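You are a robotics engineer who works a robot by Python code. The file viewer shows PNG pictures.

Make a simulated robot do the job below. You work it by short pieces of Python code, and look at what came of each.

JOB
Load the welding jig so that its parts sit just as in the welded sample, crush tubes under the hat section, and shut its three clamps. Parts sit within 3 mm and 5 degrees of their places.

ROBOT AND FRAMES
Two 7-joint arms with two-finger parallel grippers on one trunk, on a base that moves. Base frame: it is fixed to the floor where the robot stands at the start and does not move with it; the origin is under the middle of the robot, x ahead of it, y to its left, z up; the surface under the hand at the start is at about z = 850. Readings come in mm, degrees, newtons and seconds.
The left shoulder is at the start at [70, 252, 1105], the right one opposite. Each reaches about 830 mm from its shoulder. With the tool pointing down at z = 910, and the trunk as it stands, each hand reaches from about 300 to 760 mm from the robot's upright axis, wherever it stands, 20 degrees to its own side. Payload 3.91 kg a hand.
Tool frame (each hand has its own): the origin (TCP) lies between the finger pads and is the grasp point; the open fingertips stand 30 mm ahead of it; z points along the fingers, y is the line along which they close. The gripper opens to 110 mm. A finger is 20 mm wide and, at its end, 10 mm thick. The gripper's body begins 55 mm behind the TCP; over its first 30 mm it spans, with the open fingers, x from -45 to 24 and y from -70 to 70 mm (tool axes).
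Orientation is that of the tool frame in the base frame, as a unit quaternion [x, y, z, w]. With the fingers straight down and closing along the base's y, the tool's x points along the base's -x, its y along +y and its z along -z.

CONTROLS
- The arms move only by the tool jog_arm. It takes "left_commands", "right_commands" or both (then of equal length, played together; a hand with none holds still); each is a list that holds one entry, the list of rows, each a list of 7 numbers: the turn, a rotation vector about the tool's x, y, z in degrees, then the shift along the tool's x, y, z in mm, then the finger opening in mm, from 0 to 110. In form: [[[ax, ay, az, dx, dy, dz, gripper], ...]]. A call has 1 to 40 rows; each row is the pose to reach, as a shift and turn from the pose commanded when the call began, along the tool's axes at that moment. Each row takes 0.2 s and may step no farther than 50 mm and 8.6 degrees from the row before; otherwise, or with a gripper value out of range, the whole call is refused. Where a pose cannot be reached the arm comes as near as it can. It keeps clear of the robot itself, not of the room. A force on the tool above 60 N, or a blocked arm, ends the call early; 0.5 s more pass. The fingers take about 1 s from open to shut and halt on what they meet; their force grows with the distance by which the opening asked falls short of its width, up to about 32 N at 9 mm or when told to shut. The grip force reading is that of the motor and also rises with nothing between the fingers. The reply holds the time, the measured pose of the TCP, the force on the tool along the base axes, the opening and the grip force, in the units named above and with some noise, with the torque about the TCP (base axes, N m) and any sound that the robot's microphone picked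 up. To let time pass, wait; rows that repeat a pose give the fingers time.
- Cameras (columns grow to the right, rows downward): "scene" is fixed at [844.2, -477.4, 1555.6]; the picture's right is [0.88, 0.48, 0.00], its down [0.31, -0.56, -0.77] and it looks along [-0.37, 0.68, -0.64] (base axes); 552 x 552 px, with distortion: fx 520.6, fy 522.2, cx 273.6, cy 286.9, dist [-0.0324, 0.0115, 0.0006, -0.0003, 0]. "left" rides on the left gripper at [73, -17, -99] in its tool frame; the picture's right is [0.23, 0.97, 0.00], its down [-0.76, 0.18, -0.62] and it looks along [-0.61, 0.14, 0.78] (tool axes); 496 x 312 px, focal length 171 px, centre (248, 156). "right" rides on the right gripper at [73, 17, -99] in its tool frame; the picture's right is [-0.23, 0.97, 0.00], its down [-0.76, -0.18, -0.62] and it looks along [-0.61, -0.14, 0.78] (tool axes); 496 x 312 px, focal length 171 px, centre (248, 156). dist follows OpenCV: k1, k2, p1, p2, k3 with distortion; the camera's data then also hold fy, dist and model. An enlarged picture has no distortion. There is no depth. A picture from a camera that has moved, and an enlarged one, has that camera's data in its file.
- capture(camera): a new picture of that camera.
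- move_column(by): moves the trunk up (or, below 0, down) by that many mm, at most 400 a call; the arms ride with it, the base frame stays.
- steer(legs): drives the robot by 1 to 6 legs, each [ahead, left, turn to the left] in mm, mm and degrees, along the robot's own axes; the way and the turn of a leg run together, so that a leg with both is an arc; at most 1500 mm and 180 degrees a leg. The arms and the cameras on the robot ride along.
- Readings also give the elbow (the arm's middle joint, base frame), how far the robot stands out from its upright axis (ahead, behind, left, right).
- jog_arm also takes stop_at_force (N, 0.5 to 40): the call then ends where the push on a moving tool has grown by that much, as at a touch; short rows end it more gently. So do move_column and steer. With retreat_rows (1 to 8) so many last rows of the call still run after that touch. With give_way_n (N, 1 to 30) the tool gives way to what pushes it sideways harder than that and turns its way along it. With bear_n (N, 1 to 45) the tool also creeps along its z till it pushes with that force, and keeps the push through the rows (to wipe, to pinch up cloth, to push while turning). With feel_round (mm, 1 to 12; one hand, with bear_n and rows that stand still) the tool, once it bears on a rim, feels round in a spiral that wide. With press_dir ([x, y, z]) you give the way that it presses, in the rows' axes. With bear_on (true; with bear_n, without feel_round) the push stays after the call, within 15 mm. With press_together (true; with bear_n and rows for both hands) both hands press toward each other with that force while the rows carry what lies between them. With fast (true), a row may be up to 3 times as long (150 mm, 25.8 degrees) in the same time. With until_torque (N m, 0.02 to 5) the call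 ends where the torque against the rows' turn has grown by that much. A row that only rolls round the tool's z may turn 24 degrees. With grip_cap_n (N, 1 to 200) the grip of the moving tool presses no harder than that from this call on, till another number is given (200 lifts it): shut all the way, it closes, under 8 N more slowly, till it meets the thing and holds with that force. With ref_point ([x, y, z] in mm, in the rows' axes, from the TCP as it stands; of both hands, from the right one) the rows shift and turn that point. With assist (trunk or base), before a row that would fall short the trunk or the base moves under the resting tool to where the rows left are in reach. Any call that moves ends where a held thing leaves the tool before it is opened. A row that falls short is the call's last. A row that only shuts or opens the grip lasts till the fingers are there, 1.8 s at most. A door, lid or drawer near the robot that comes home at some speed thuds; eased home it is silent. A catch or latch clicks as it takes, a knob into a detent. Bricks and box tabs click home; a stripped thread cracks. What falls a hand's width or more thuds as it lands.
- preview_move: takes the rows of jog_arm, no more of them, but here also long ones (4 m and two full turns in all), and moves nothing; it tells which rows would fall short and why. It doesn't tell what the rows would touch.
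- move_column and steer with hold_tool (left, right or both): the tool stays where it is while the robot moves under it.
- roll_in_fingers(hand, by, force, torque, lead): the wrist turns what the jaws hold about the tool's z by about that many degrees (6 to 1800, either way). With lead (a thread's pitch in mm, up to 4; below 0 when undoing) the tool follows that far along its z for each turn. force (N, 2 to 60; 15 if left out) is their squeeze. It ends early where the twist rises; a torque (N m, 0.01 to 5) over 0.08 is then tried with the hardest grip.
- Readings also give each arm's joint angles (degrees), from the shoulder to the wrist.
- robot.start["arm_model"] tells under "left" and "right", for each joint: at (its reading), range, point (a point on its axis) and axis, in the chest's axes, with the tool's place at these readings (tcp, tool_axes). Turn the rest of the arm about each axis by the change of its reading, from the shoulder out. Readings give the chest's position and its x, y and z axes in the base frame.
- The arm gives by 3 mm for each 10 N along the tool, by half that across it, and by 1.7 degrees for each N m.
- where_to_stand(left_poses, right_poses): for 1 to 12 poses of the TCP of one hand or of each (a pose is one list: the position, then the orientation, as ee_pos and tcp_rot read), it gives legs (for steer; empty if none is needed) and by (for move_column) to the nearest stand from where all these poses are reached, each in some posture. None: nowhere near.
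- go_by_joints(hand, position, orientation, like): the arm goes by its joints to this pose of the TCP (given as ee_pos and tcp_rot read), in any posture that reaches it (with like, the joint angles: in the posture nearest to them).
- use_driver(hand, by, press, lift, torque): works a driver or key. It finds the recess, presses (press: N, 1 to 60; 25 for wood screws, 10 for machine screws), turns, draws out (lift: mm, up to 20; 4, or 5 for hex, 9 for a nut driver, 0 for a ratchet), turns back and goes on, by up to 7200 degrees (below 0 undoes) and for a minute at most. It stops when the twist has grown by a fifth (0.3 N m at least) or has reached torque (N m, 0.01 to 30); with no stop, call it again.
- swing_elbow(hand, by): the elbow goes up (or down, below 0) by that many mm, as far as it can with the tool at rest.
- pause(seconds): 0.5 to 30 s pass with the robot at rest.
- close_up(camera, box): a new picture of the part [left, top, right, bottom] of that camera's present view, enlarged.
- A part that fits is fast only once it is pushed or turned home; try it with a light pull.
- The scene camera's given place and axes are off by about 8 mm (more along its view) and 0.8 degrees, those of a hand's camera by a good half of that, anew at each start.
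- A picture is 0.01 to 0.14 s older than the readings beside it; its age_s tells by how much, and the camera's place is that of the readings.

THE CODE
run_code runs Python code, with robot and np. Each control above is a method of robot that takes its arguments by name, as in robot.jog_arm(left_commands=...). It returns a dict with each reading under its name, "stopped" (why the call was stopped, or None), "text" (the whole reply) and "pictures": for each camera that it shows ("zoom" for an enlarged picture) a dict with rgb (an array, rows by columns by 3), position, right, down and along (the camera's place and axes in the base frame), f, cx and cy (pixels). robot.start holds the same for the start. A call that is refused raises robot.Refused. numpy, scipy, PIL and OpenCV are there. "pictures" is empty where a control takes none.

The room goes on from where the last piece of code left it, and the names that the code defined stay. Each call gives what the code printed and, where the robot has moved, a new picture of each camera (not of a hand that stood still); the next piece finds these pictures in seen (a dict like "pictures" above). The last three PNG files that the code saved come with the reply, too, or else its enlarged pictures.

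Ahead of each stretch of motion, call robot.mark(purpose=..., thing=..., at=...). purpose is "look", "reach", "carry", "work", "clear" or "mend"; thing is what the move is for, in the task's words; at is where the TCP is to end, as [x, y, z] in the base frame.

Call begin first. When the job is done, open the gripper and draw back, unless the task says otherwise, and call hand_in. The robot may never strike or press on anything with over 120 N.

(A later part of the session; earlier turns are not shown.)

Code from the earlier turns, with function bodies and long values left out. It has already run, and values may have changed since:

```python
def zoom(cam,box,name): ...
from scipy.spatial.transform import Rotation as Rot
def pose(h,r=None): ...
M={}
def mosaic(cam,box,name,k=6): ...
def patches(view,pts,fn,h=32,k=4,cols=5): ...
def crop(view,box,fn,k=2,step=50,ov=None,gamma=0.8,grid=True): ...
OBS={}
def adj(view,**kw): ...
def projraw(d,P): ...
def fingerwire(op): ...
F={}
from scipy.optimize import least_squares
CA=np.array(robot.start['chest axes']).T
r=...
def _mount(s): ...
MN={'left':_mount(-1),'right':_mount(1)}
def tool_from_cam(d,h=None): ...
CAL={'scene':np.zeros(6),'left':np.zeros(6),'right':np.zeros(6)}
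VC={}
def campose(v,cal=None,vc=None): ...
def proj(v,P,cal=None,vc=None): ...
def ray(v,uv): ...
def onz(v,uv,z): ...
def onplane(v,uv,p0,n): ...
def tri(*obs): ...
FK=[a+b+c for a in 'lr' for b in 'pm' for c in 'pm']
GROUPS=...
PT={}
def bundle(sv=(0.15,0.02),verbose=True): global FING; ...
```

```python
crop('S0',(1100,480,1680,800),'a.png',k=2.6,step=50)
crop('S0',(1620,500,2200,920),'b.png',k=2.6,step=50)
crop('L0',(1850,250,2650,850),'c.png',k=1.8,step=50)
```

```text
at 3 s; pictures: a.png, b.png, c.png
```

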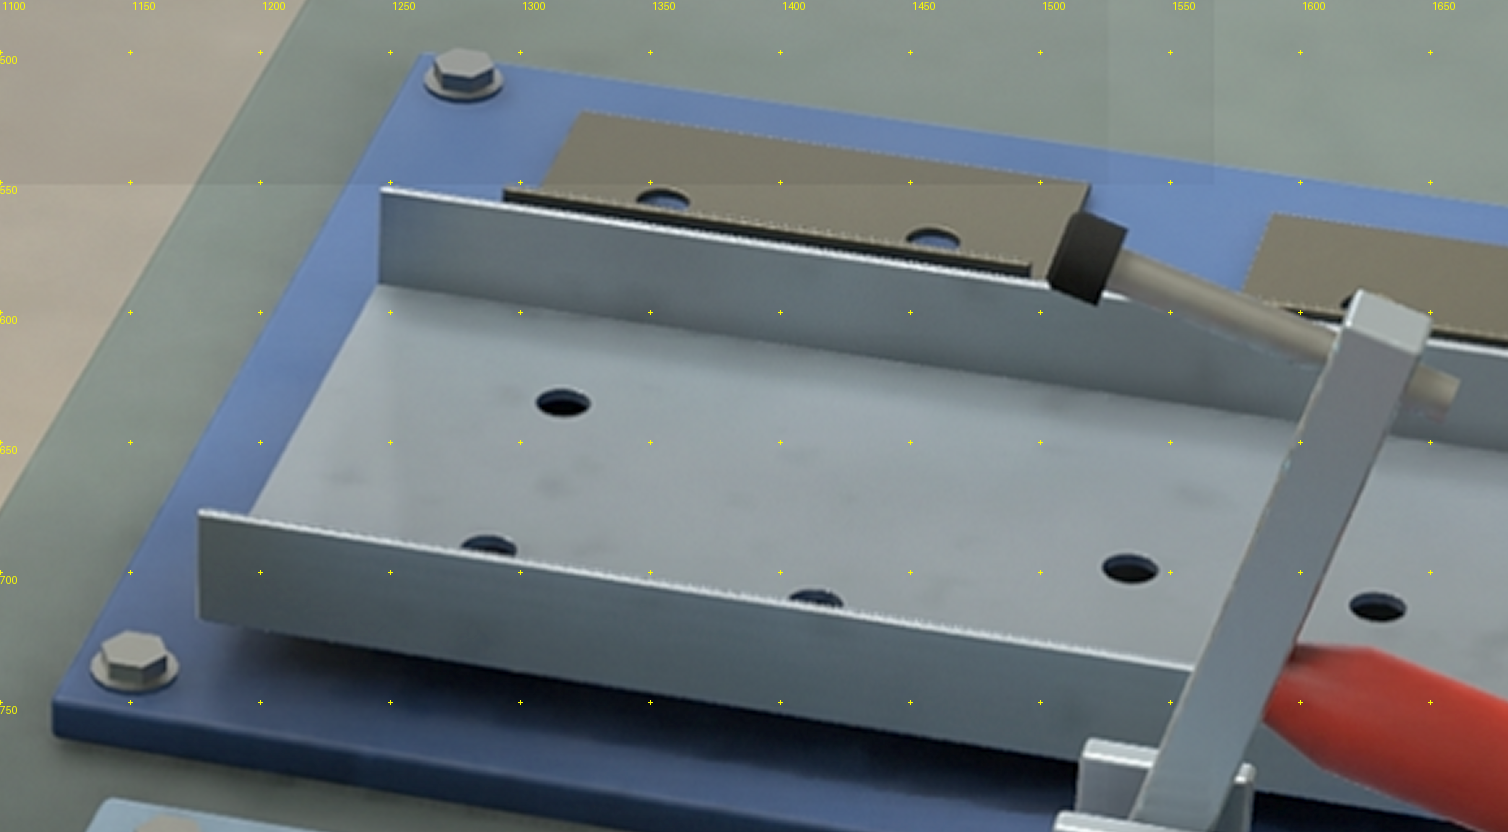

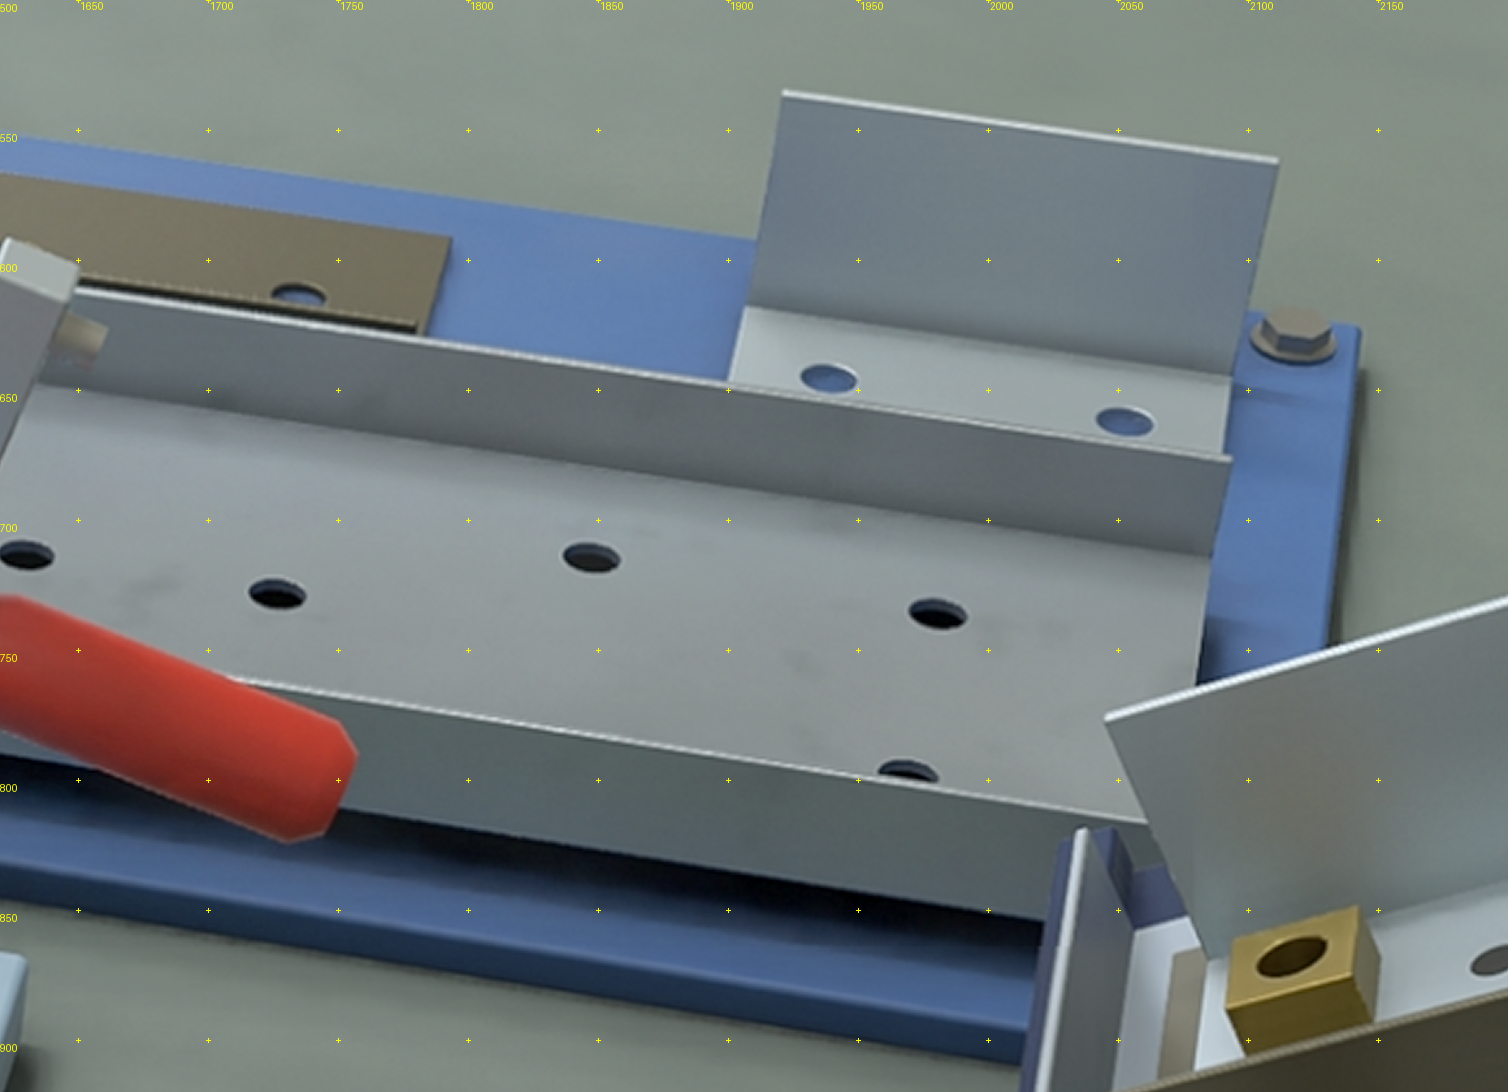

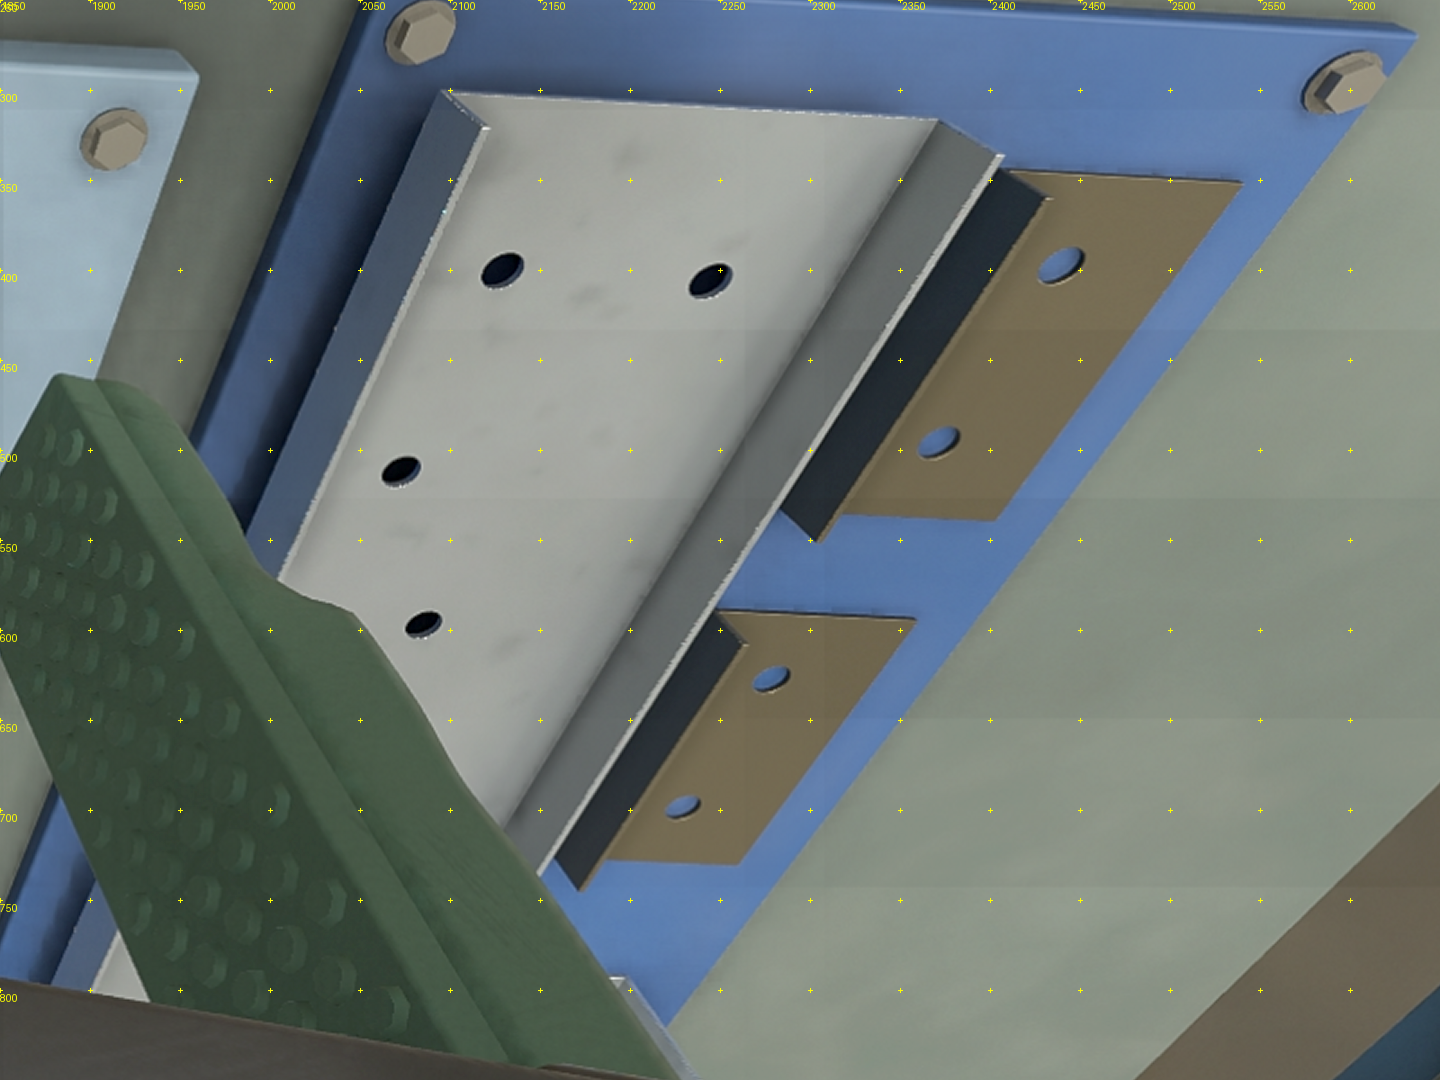

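```python
A=lambda x,y:(1100+x/2.6,480+y/2.6); B=lambda x,y:(1620+x/2.6,500+y/2.6); C=lambda x,y:(1850+x/1.8,250+y/1.8)
OBS['S0'].update(K2=A(488.5,549),K3=A(815.5,603.5),K5=A(1378,607),K6=B(277.5,594),K7=B(591.5,558),K8=B(938,613.5),K9=B(908,775.5),D1b=A(933,240),D2b=B(298.5,295.5),La=B(829,378.5),Lb=B(1125,422))
OBS['L0'].update(K2=C(502.5,271),K3=C(401,471.5),K4=C(423.5,625),D1b=C(938.5,443),D2a=C(771,679),D2b=C(682.5,807))
GROUPS.append(['D1a','D1b','D2a','D2b','La','Lb','U1','U2'])
bundle(verbose=False)
def fit2d(model,pts):
    model=np.array(model,float);pts=np.array(pts)[:,:2]
    a=model-model.mean(0);b=pts-pts.mean(0)
    th=np.arctan2((a[:,0]*b[:,1]-a[:,1]*b[:,0]).sum(),(a*b).sum())
    R=np.array([[np.cos(th),-np.sin(th)],[np.sin(th),np.cos(th)]])
    o=pts.mean(0)-R@model.mean(0)
    return o,np.degrees(th),(pts-o)@R-model
PINS=dict(P1=(-24,-140),P2=(24,-140),P3=(25,-86),P4=(0,-40),P5=(0,0),P6=(0,40),P7=(-25,86),P8=(-24,140),P9=(24,140))
def Rz(a): return Rot.from_euler('z',a,degrees=True).as_matrix()
def setjig():
    global JO,JA
    o,JA,e=fit2d(list(PINS.values()),[PT[k] for k in PINS]); JO=np.r_[o,0]; print('jig',JO,JA,np.abs(e).max())
setjig()
def toJ(P): return (np.array(P)-JO)@Rz(JA)
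def frJ(P): return np.array(P,float)@Rz(JA).T+JO
for k in sorted(PT): print(k,PT[k],toJ(PT[k]))
for n,a,c in [('ch wall -y top near',A(199,511),C(488,128)),('ch wall +y top near',A(382,188),C(1001,155)),('ch floor +y near',A(379,284),C(938,122)),('ch -y bottom',A(198,618),C(441,91)),('D1 lip top near',A(503,188),C(1049,199)),('D1 lip top far',A(1031,264),C(819,542)),('D1 corner',A(581,112),C(1243,184)),('D1 corner far',A(1090,184),C(996,521)),('D2 corner',A(1273,213),C(916,620)),('D2 corner far',B(452,237),C(738,865)),('D2 lip top far',B(418,323),C(582,890)),('L top near',B(783,92),None)]:
    if c: print(n,toJ(tri(('S0',a),('L0',c))))
for n,a,z in [('L bend',B(745,306),860.2),('L bend2',B(1231,377),860.2),('ch far',B(1211,556),869.1),('tray',A(53,701),858.2),('tray',A(423,53),858.2)]: print(n,toJ(onz('S0',a,z)))
p0=onz('S0',B(745,306),860.2)
for a in (B(783,95),B(1278,162)): print('Ltop',toJ(onplane('S0',a,p0,Rz(JA)[:,1])))
crop('S0',(1230,950,1720,1550),'a.png',k=2.3,step=50)
crop('S0',(1400,530,1800,1030),'b.png',k=2.3,step=50)
crop('R0',(1440,520,1960,980),'c.png',k=2.3,step=50)
```

```text
S0 rms 0.18 {}
L0 rms 0.22 {}
R0 rms 0.21 {}
{'scene': array([  7.73,   0.1 , -10.4 ,   0.19,   0.42,   1.04]), 'left': array([-2.67,  3.63, -6.62, -0.02, -0.12, -0.2 ]), 'right': array([-2.37, -2.54, -5.99, -0.3 ,  0.05, -0.32])} [ 9.73 55.93 30.03] 
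sd [0.88 0.53 1.12 0.03 0.05 0.04 0.17 0.29 0.41 0.06 0.05 0.04 0.21 0.27 0.39 0.06 0.06 0.04 0.08 0.12 0.3 ]
{'L0': array([-0.01, -0.03,  0.03, -0.  , -0.  , -0.  ]), 'R0': array([-0.02,  0.01, -0.04, -0.  ,  0.  ,  0.  ])}
jig [487.99 271.13   0.  ] 10.295099419026872 0.26117155485721355
C1 [ 642.45 -144.83  885.72] [  77.64 -436.86  885.72]
C2 [ 689.48 -108.29  885.73] [ 130.44 -409.32  885.73]
C3 [796.38 -93.02 885.72] [ 238.35 -413.4   885.72]
D1a [363.6  681.09 860.26] [-49.12 425.6  860.26]
D1b [410.91 689.58 860.28] [ -1.05 425.49 860.28]
D2a [485.7  702.01 860.26] [ 74.76 424.36 860.26]
D2b [533.03 710.73 860.26] [122.89 424.47 860.26]
H1 [531.   -61.01 888.37] [ -17.04 -334.48  888.37]
H2 [ 532.56 -101.03  888.37] [ -22.66 -374.14  888.37]
H3 [ 534.07 -141.01  888.37] [ -28.31 -413.74  888.37]
Ja [453.91  66.68 870.55] [ -70.07 -195.06  870.55]
Jb [621.39  97.03 870.54] [ 100.14 -195.14  870.54]
Jc [384.06 450.81 870.55] [-70.14 195.37 870.55]
Jd [551.97 481.31 870.5 ] [100.51 195.36 870.5 ]
K1 [382.88 597.22 869.25] [-45.13 339.63 869.25]
K2 [391.57 549.84 869.28] [-45.06 291.45 869.28]
K3 [445.02 558.62 869.27] [  9.1  290.54 869.27]
K4 [485.85 591.38 869.27] [ 55.13 315.48 869.27]
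K5 [525.2  598.4  869.26] [ 95.1  315.35 869.26]
K6 [564.63 605.5  869.26] [135.17 315.3  869.26]
K7 [605.49 638.3  869.26] [181.23 340.26 869.26]
K8 [658.89 647.12 869.26] [235.35 339.4  869.26]
K9 [667.44 599.83 869.26] [235.31 291.34 869.26]
La [620.36 724.87 860.26] [211.33 422.78 860.26]
Lb [667.64 733.33 860.26] [259.36 422.65 860.26]
N1 [602.22 -96.6  867.42] [  46.68 -382.22  867.42]
N2 [ 602.87 -141.8   867.41] [  39.24 -426.81  867.41]
N3 [724.55  14.99 867.4 ] [ 186.97 -294.29  867.4 ]
N4 [735.37 -68.37 867.4 ] [ 182.73 -378.24  867.4 ]
P1 [489.45 129.02 902.39] [ -23.96 -140.08  902.39]
P2 [536.68 137.57 902.42] [  24.04 -140.1   902.42]
P3 [527.98 190.83 897.5 ] [ 25.   -86.15 897.5 ]
P4 [495.1  231.62 928.51] [ -0.06 -40.15 928.51]
P5 [487.99 271.14 918.46] [  0.01   0.01 918.46]
P6 [480.82 310.41 928.53] [ -0.03  39.93 928.53]
P7 [447.92 351.29 897.45] [-25.09  86.03 897.45]
P8 [439.3  404.83 902.37] [-24.01 140.25 902.37]
P9 [486.64 413.44 902.39] [ 24.11 140.26 902.39]
R1 [728.88 -24.16 868.04] [ 184.24 -333.59  868.04]
R2 [ 744.71 -107.03  868.04] [ 185.01 -417.95  868.04]
T1a [441.23   2.16 862.76] [ -94.08 -256.28  862.76]
T1b [ 479.44 -207.6   862.77] [ -93.96 -469.5   862.77]
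T1c [784.06  64.44 862.79] [ 254.37 -256.27  862.79]
T1d [ 822.17 -145.42  862.77] [ 254.36 -469.57  862.77]
T2a [349.54 506.54 862.76] [-94.14 256.37 862.76]
T2b [313.08 706.49 862.78] [-94.28 459.61 862.78]
T2c [685.68 773.45 862.77] [284.29 458.9  862.77]
U1 [613.51 -40.24 860.25] [  67.85 -328.79  860.25]
U2 [658.23 -22.81 860.26] [ 114.97 -319.63  860.26]
X1 [776.72   1.08 867.57] [ 235.83 -317.3   867.57]
X2 [776.02 -33.81 867.57] [ 228.9  -351.5   867.57]
ch wall -y top near [-84.93 261.55 887.08]
ch wall +y top near [-84.92 369.6  887.05]
ch floor +y near [-84.68 368.4  869.49]
ch -y bottom [-84.84 260.95 867.56]
D1 lip top near [-70.93 398.08 874.27]
D1 lip top far [ 20.83 398.89 873.77]
D1 corner [-70.88 453.4  859.96]
D1 corner far [ 20.79 453.68 860.  ]
D2 corner [ 53.19 452.38 859.87]
D2 corner far [144.96 452.65 859.92]
D2 lip top far [145.02 398.5  873.28]
L bend [195.35 442.82 860.2 ]
L bend2 [275.06 442.46 860.2 ]
ch far [275.15 369.33 869.1 ]
tray [-104.23  244.7   858.2 ]
tray [-104.33  469.28  858.2 ]
Ltop [195.48 442.82 900.15]
Ltop [274.99 442.82 900.35]
at 3 s; pictures: a.png, b.png, c.png
```

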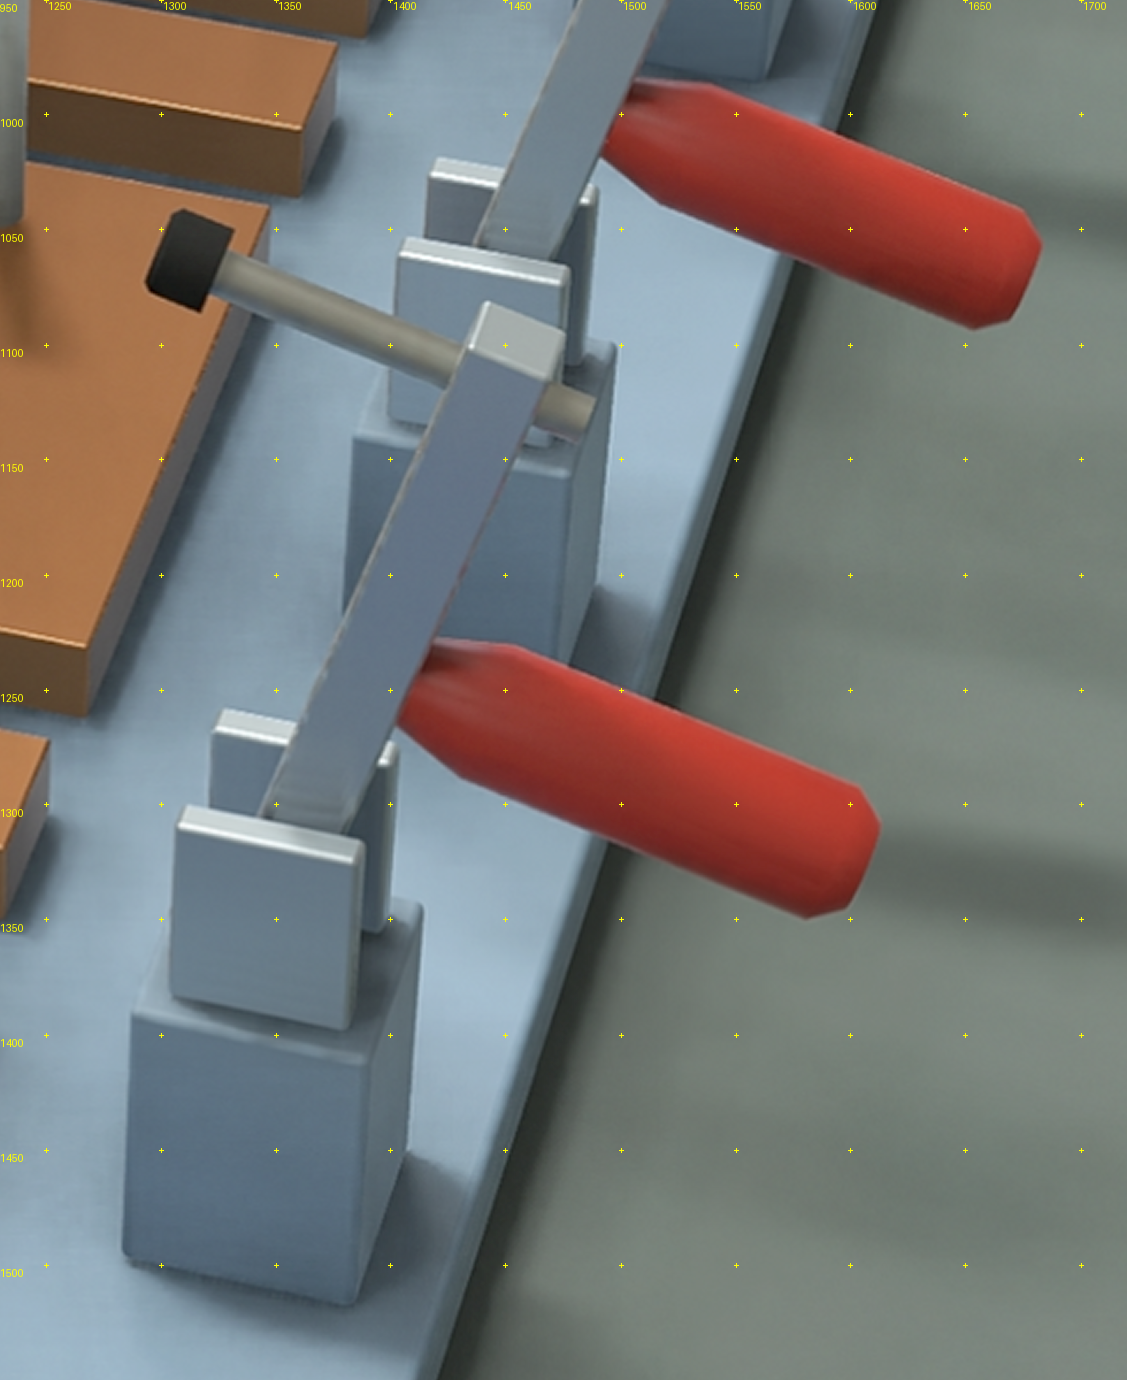

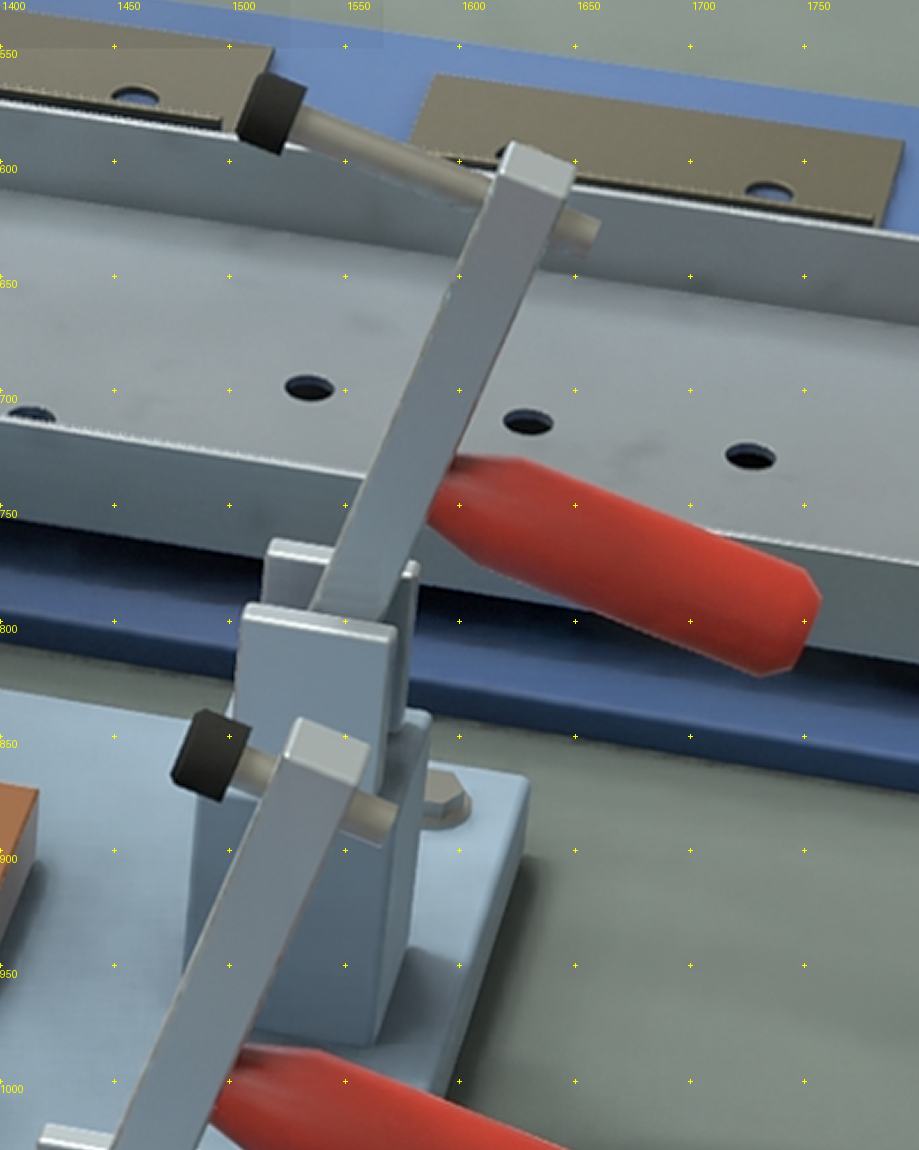

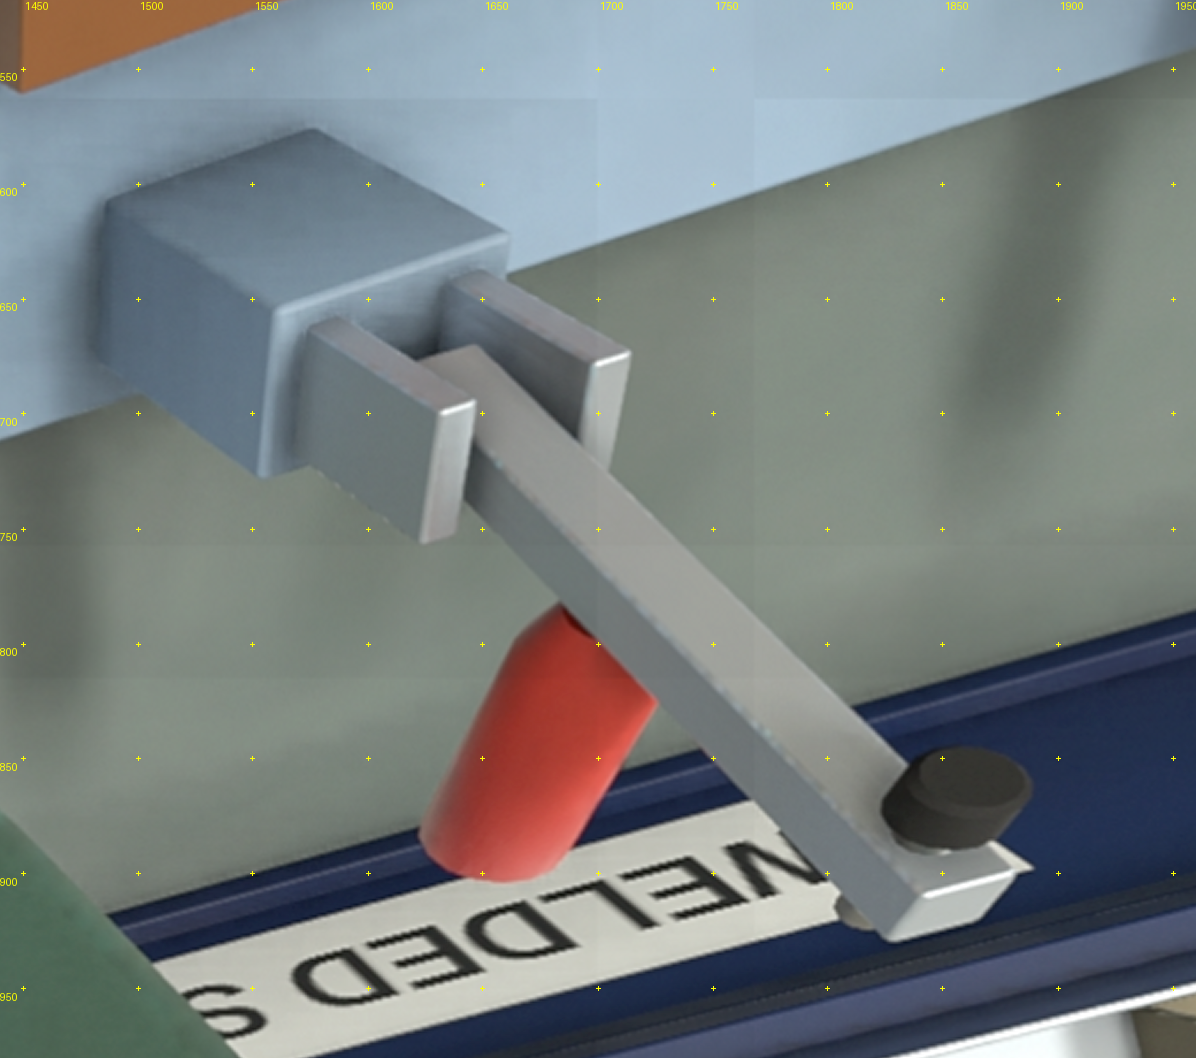

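```python
A=lambda x,y:(1230+x/2.3,950+y/2.3); B=lambda x,y:(1400+x/2.3,530+y/2.3); C=lambda x,y:(1440+x/2.3,520+y/2.3)
for n,a,c in [('mid cheek top -u -v',A(399,254),C(440,414)),('mid cheek top +u -v',A(564,285),C(421,543)),('cheek2 top -u +v',A(437,157),C(631,352)),('post top -u -v',A(353,433),C(277,311)),('post top +u -v',A(566,474),C(261,477)),('bar end -u -v',B(284,756),C(921,896)),('bar end -u +v',B(300,717),C(1016,871)),('bar end +u -v',B(356,788),C(891,942))]:
    print(n,toJ(tri(('S0',a),('R0',c))))
V=Rz(JA)[:,1]
def onv(view,uv,v): return toJ(onplane(view,uv,frJ([0,v,0]),V))
print('post0 base',toJ(onz('S0',A(122,1256),866)),toJ(onz('S0',A(354,1307),866)),toJ(onz('S0',A(408,1150),866)))
print('post2 base',toJ(onz('S0',B(375,1047),866)),toJ(onz('S0',B(408,948),866)))
for n,a,v in [('h0 root',A(415,680),-140),('h0 end',A(862,868),-140),('h0 top',A(700,716),-140),('h0 bot',A(650,855),-140),('pad0',A(163,250),-140),('bar0 end',A(517,342),-140),('bar0 low',A(305,823),-145),('bar0 up',A(508,363),-145),('cheek0',A(177,826),-153),('cheek0',A(347,1030),-153),
  ('h1 root',A(615,115),0),('h1 end',A(1025,282),0),('pad1',B(186,746),0),('h2 root',B(441,486),140),('h2 end',B(806,634),140),('pad2',B(251,107),140)]:
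    print(n,onv('S0',a,v))
print('blocks',toJ(tri(('S0',(1039,1188)),('R0',(1451,322)))),toJ(tri(('S0',(1268,1231)),('R0',(1451,560)))))
crop('S0',(460,1730,1400,2400),'a.png',k=1.6,step=50)
crop('S0',(1380,1890,1830,2500),'b.png',k=2,step=50)
crop('S0',(1900,690,2450,1620),'c.png',k=1.5,step=50)
```

```text
mid cheek top -u -v [ 76.51 -29.89 942.36]
mid cheek top +u -v [ 99.78 -29.39 941.76]
cheek2 top -u +v [ 76.48  -6.2  942.02]
post top -u -v [ 72.37 -33.68 912.06]
post top +u -v [103.03 -33.5  911.82]
bar end -u -v [ 107.84  -22.84 1022.03]
bar end -u +v [ 107.99  -12.92 1021.83]
bar end +u -v [ 117.82  -22.67 1019.38]
post0 base [  72.37 -154.97  866.  ] [ 104.05 -154.94  866.  ] [ 104.22 -124.59  866.  ]
post2 base [104.13 126.72 866.  ] [104.09 154.91 866.  ]
h0 root [ 103.45 -140.    963.91]
h0 end [ 161.31 -140.    947.61]
h0 top [ 139.29 -140.    967.26]
h0 bot [ 134.88 -140.    942.61]
pad0 [  68.97 -140.   1024.44]
bar0 end [ 112.85 -140.   1020.46]
bar0 low [  91.59 -145.    940.81]
bar0 up [ 112.83 -145.   1021.11]
cheek0 [  76.83 -153.    943.39]
cheek0 [ 100.29 -153.    914.15]
h1 root [100.19   0.   950.2 ]
h1 end [159.76  -0.   933.95]
pad1 [  90.95   -0.   1005.33]
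h2 root [103.42 140.   963.98]
h2 end [161.31 140.   947.91]
pad2 [  69.27  140.   1024.37]
blocks [-40.73 -52.84 877.56] [ 39.69 -53.22 880.1 ]
at 3 s; pictures: a.png, b.png, c.png
```

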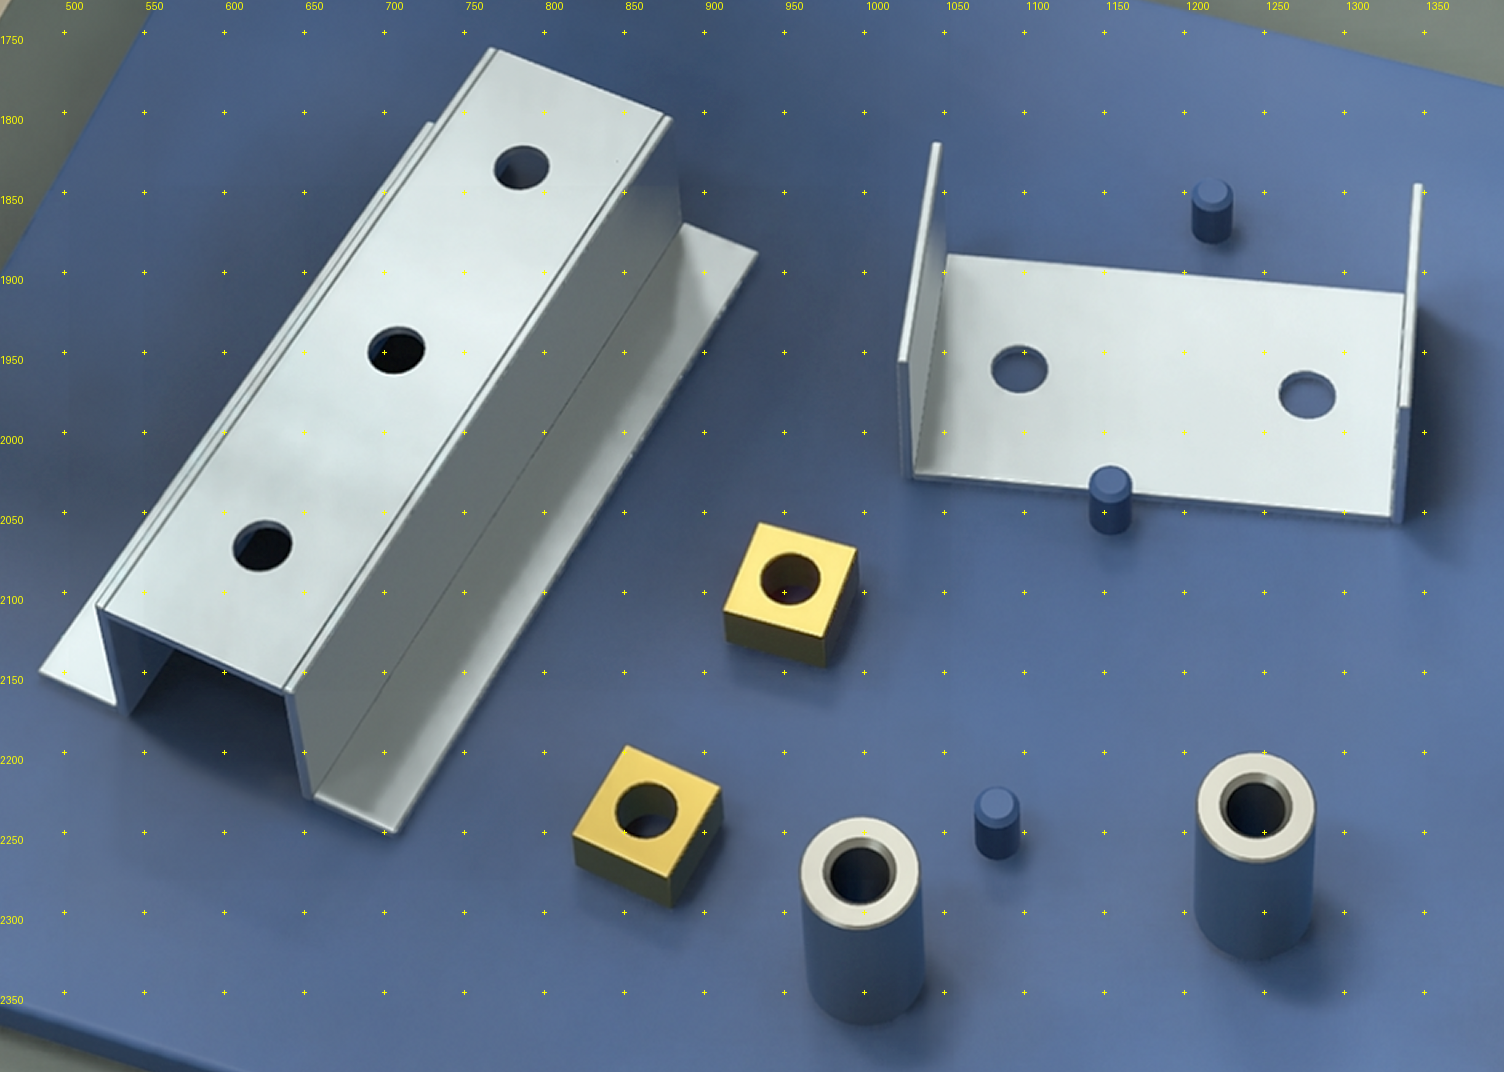

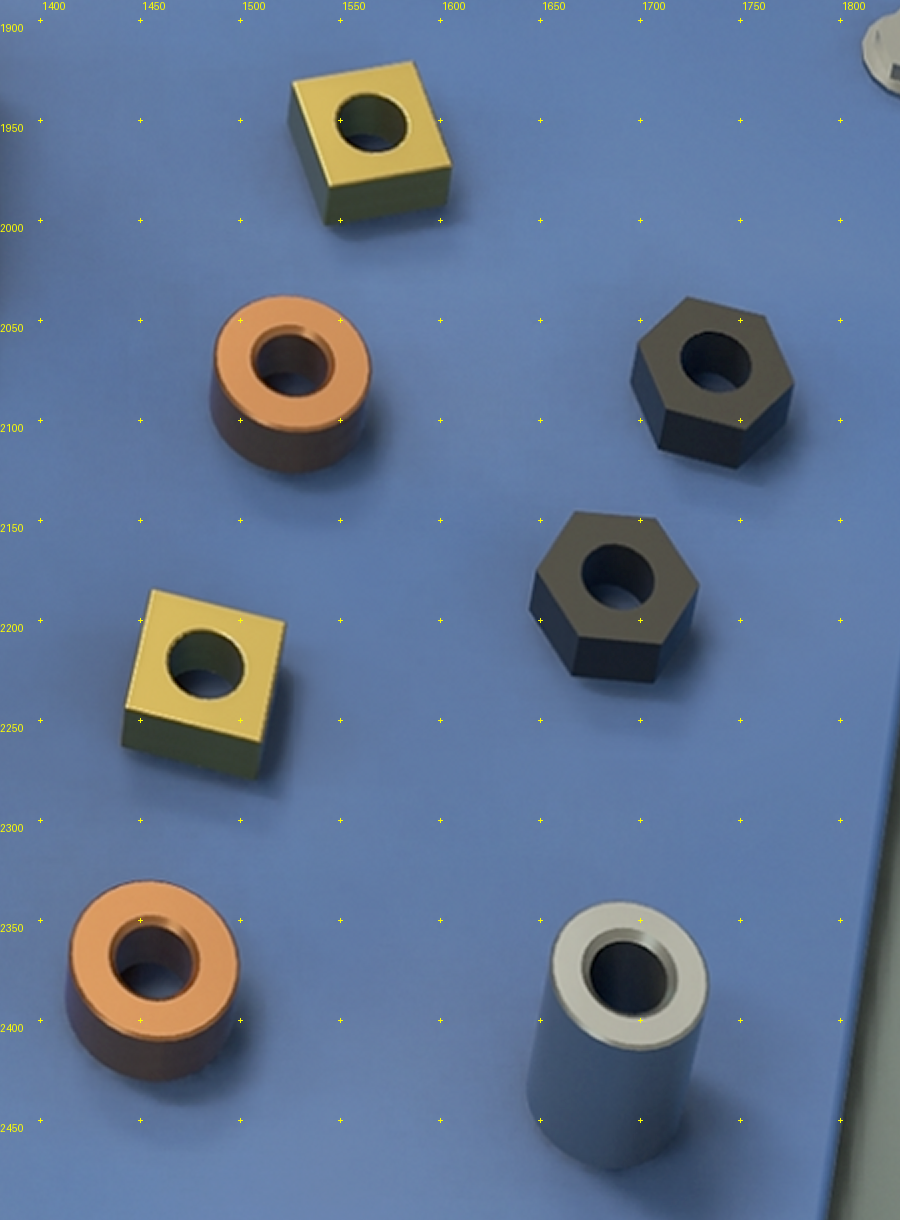

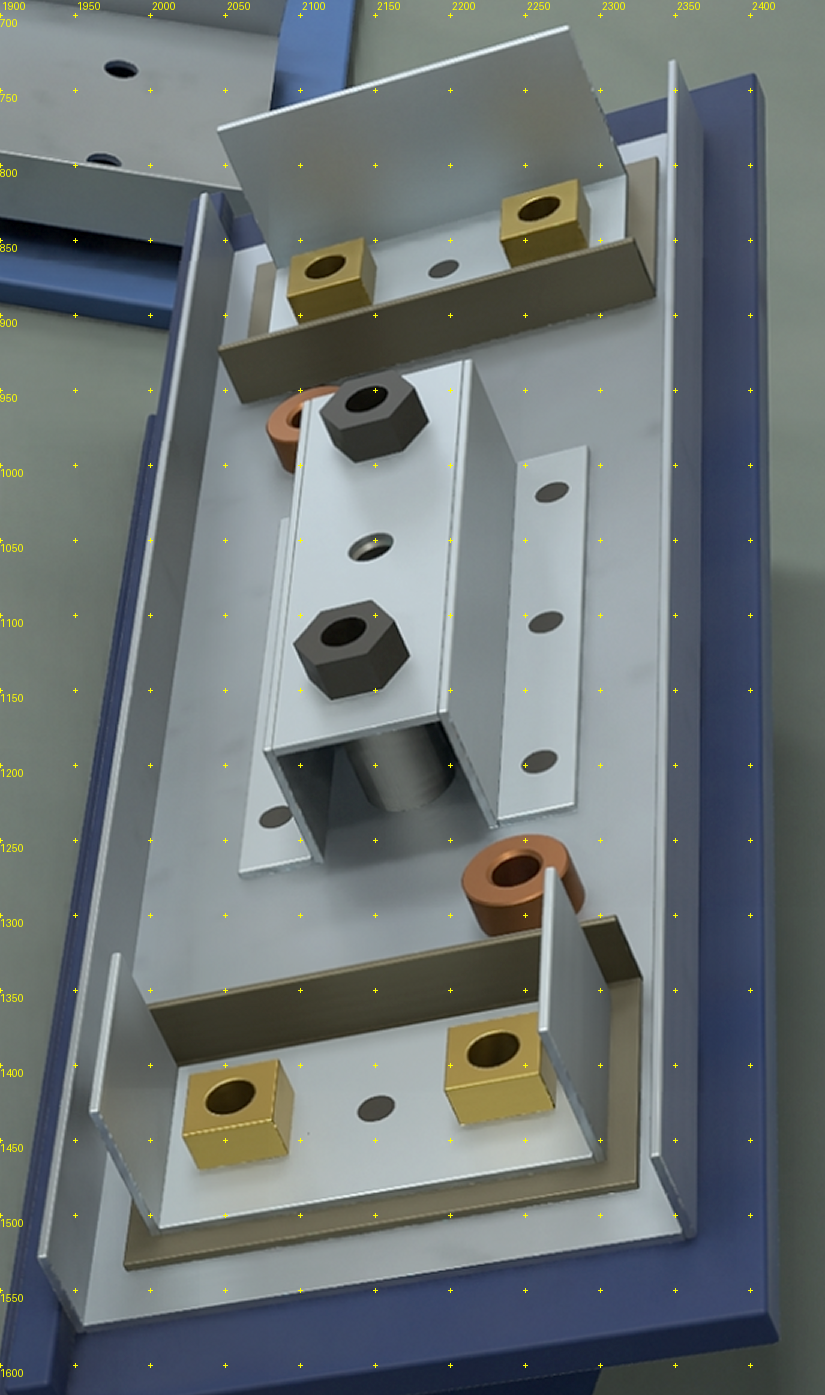

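```python
A=lambda x,y:(460+x/1.6,1730+y/1.6); B=lambda x,y:(1380+x/2,1890+y/2); C=lambda x,y:(1900+x/1.5,690+y/1.5)
def poly(fn,pts,z,n):
    P=np.array([onz('S0',fn(*p),z) for p in pts]); c=P.mean(0); d=P-c
    ang=np.degrees(np.angle(np.mean(np.exp(1j*n*np.arctan2(d[:,1],d[:,0]))))/n)
    r=np.linalg.norm(d,axis=1).mean()
    return c,(ang+180/n)%(360/n),2*r*np.cos(np.pi/n)
NUT={}
NUT['N1']=poly(A,[(760,522),(857,548),(824,637),(724,609)],867.4,4)
NUT['N2']=poly(A,[(627,745),(721,787),(668,877),(573,833)],867.4,4)
NUT['N3']=poly(B,[(293,81),(414,61),(452,164),(329,185)],867.4,4)
NUT['N4']=poly(B,[(153,589),(286,623),(261,742),(126,708)],867.4,4)
NUT['X1']=poly(B,[(687,297),(766,316),(794,382),(745,430),(665,409),(638,343)],867.4,6)
NUT['X2']=poly(B,[(575,512),(656,518),(699,585),(662,644),(579,637),(536,571)],867.4,6)
for k in NUT: print(k,NUT[k],PT[k])
hat=[onz('S0',A(*p),888.3) for p in [(491,48),(673,118),(294,694),(96,605)]]
print('hat',fit2d([(-17,60),(17,60),(17,-60),(-17,-60)],hat)); print(fit2d([(0,40),(0,0),(0,-40)],[PT['H1'],PT['H2'],PT['H3']]))
print('flange',[onz('S0',A(*p),860) for p in [(758,253),(396,832),(39,669)]])
ub=[onz('S0',A(*p),860.2) for p in [(948,254),(1403,294),(1391,515),(915,472)]]
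print('U in',fit2d([(-38.5,22),(38.5,22),(38.5,-22),(-38.5,-22)],ub)); print(fit2d([(-24,0),(24,0)],[PT['U1'],PT['U2']]))
print('U tops',tri(('S0',A(903,361)),('R0',(708,874))),tri(('S0',A(937,143)),('R0',(793,826))),tri(('S0',A(1405,406)),('R0',(803,988))),tri(('S0',A(1418,184)),('R0',(882,949))))
def wid(fn,a,b,z): return np.linalg.norm(onz('S0',fn(*a),z)-onz('S0',fn(*b),z))
print('tube OD',wid(A,(801,872),(919,872),885.7),'ID',wid(A,(830,874),(890,874),884.7),'chamf',wid(A,(823,872),(897,872),885.7))
print('ring OD',wid(B,(70,960),(239,960),868),'ID',wid(B,(116,961),(193,961),867),'nut ID',wid(A,(760,579),(821,579),867.4),'hat',wid(A,(368,350),(425,350),888.3),'U',wid(A,(991,369),(1048,369),860.2))
I=lambda x,y:(x,y)
print('pin',wid(I,(1133,1360),(1159,1360),897),'ch hole',wid(I,(1523.8,698.8),(1545.6,698.8),869.2))
print('pegs',onz('S0',A(1212,226),858.2),onz('S0',A(1110,516),858.2),onz('S0',A(997,839),858.2), tri(('S0',A(996,805)),('R0',(627,937))))
print('blocks',[toJ(onz('S0',p,880)) for p in [(1039,1188),(1268,1231),(1347,1040),(931,1406),(1175,1456),(1214,1361),(1216,842),(1416,873)]])
crop('R0',(1640,860,2196,1260),'a.png',k=2.5,step=50)
crop('R0',(1060,0,2196,700),'b.png',k=1.3,step=50)
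```

```text
N1 (array([602.27, -96.55, 867.4 ]), np.float64(10.54646133252875), np.float64(16.66483733361443)) [602.22 -96.6  867.42]
N2 (array([ 602.94, -141.8 ,  867.4 ]), np.float64(1.718841134395383), np.float64(16.58204082088722)) [ 602.87 -141.8   867.41]
N3 (array([724.54,  14.97, 867.4 ]), np.float64(38.44133708278654), np.float64(16.67731440081643)) [724.55  14.99 867.4 ]
N4 (array([735.5 , -68.52, 867.4 ]), np.float64(11.515676116395625), np.float64(16.67237703525191)) [735.37 -68.37 867.4 ]
X1 (array([776.75,   0.98, 867.4 ]), np.float64(40.32773973519939), np.float64(17.345578927127473)) [776.72   1.08 867.57]
X2 (array([776.04, -33.91, 867.4 ]), np.float64(51.84943056378373), np.float64(17.387805860974062)) [776.02 -33.81 867.57]
hat (array([ 532.81, -101.09]), np.float64(2.2699738607583866), array([[-0.61, -0.26],
       [ 0.62, -0.11],
       [ 0.88,  0.14],
       [-0.89,  0.23]]))
(array([ 532.55, -101.02]), np.float64(2.1987959279590665), array([[-0.01,  0.04],
       [ 0.02, -0.02],
       [-0.01, -0.02]]))
flange [array([562.82, -40.  , 860.  ]), array([ 567.84, -159.26,  860.  ]), array([ 501.96, -161.73,  860.  ])]
U in (array([635.87, -31.44]), np.float64(21.493568491905332), array([[-0.32, -0.19],
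       [ 0.17, -0.35],
       [ 0.52,  0.27],
       [-0.38,  0.27]]))
(array([635.87, -31.52]), np.float64(21.293116115220126), array([[ 0.,  0.],
       [-0.,  0.]]))
U tops [606.34 -66.01 889.63] [590.31 -25.46 889.37] [681.19 -36.71 889.79] [665.17   3.12 890.25]
tube OD 17.374555621187824 ID 8.844603941522394 chamf 10.895907668291636
ring OD 19.86097114159973 ID 9.060932083658432 nut ID 9.705931284896403 hat 9.184341641677717 U 9.50763965003517
pin 7.981123698712609 ch hole 9.083938252455418
pegs [628.46   1.95 858.2 ] [639.16 -57.38 858.2 ] [ 649.93 -116.59  858.2 ] [ 649.76 -116.43  867.35]
blocks [array([-39.56, -54.61, 880.  ]), array([ 39.63, -53.27, 880.  ]), array([ 39.56,  53.86, 880.  ]), array([ -38.75, -162.89,  880.  ]), array([  39.71, -161.46,  880.  ]), array([  39.6 , -117.91,  880.  ]), array([-39.09, 160.03, 880.  ]), array([ 39.47, 161.91, 880.  ])]
at 3 s; pictures: a.png, b.png
```

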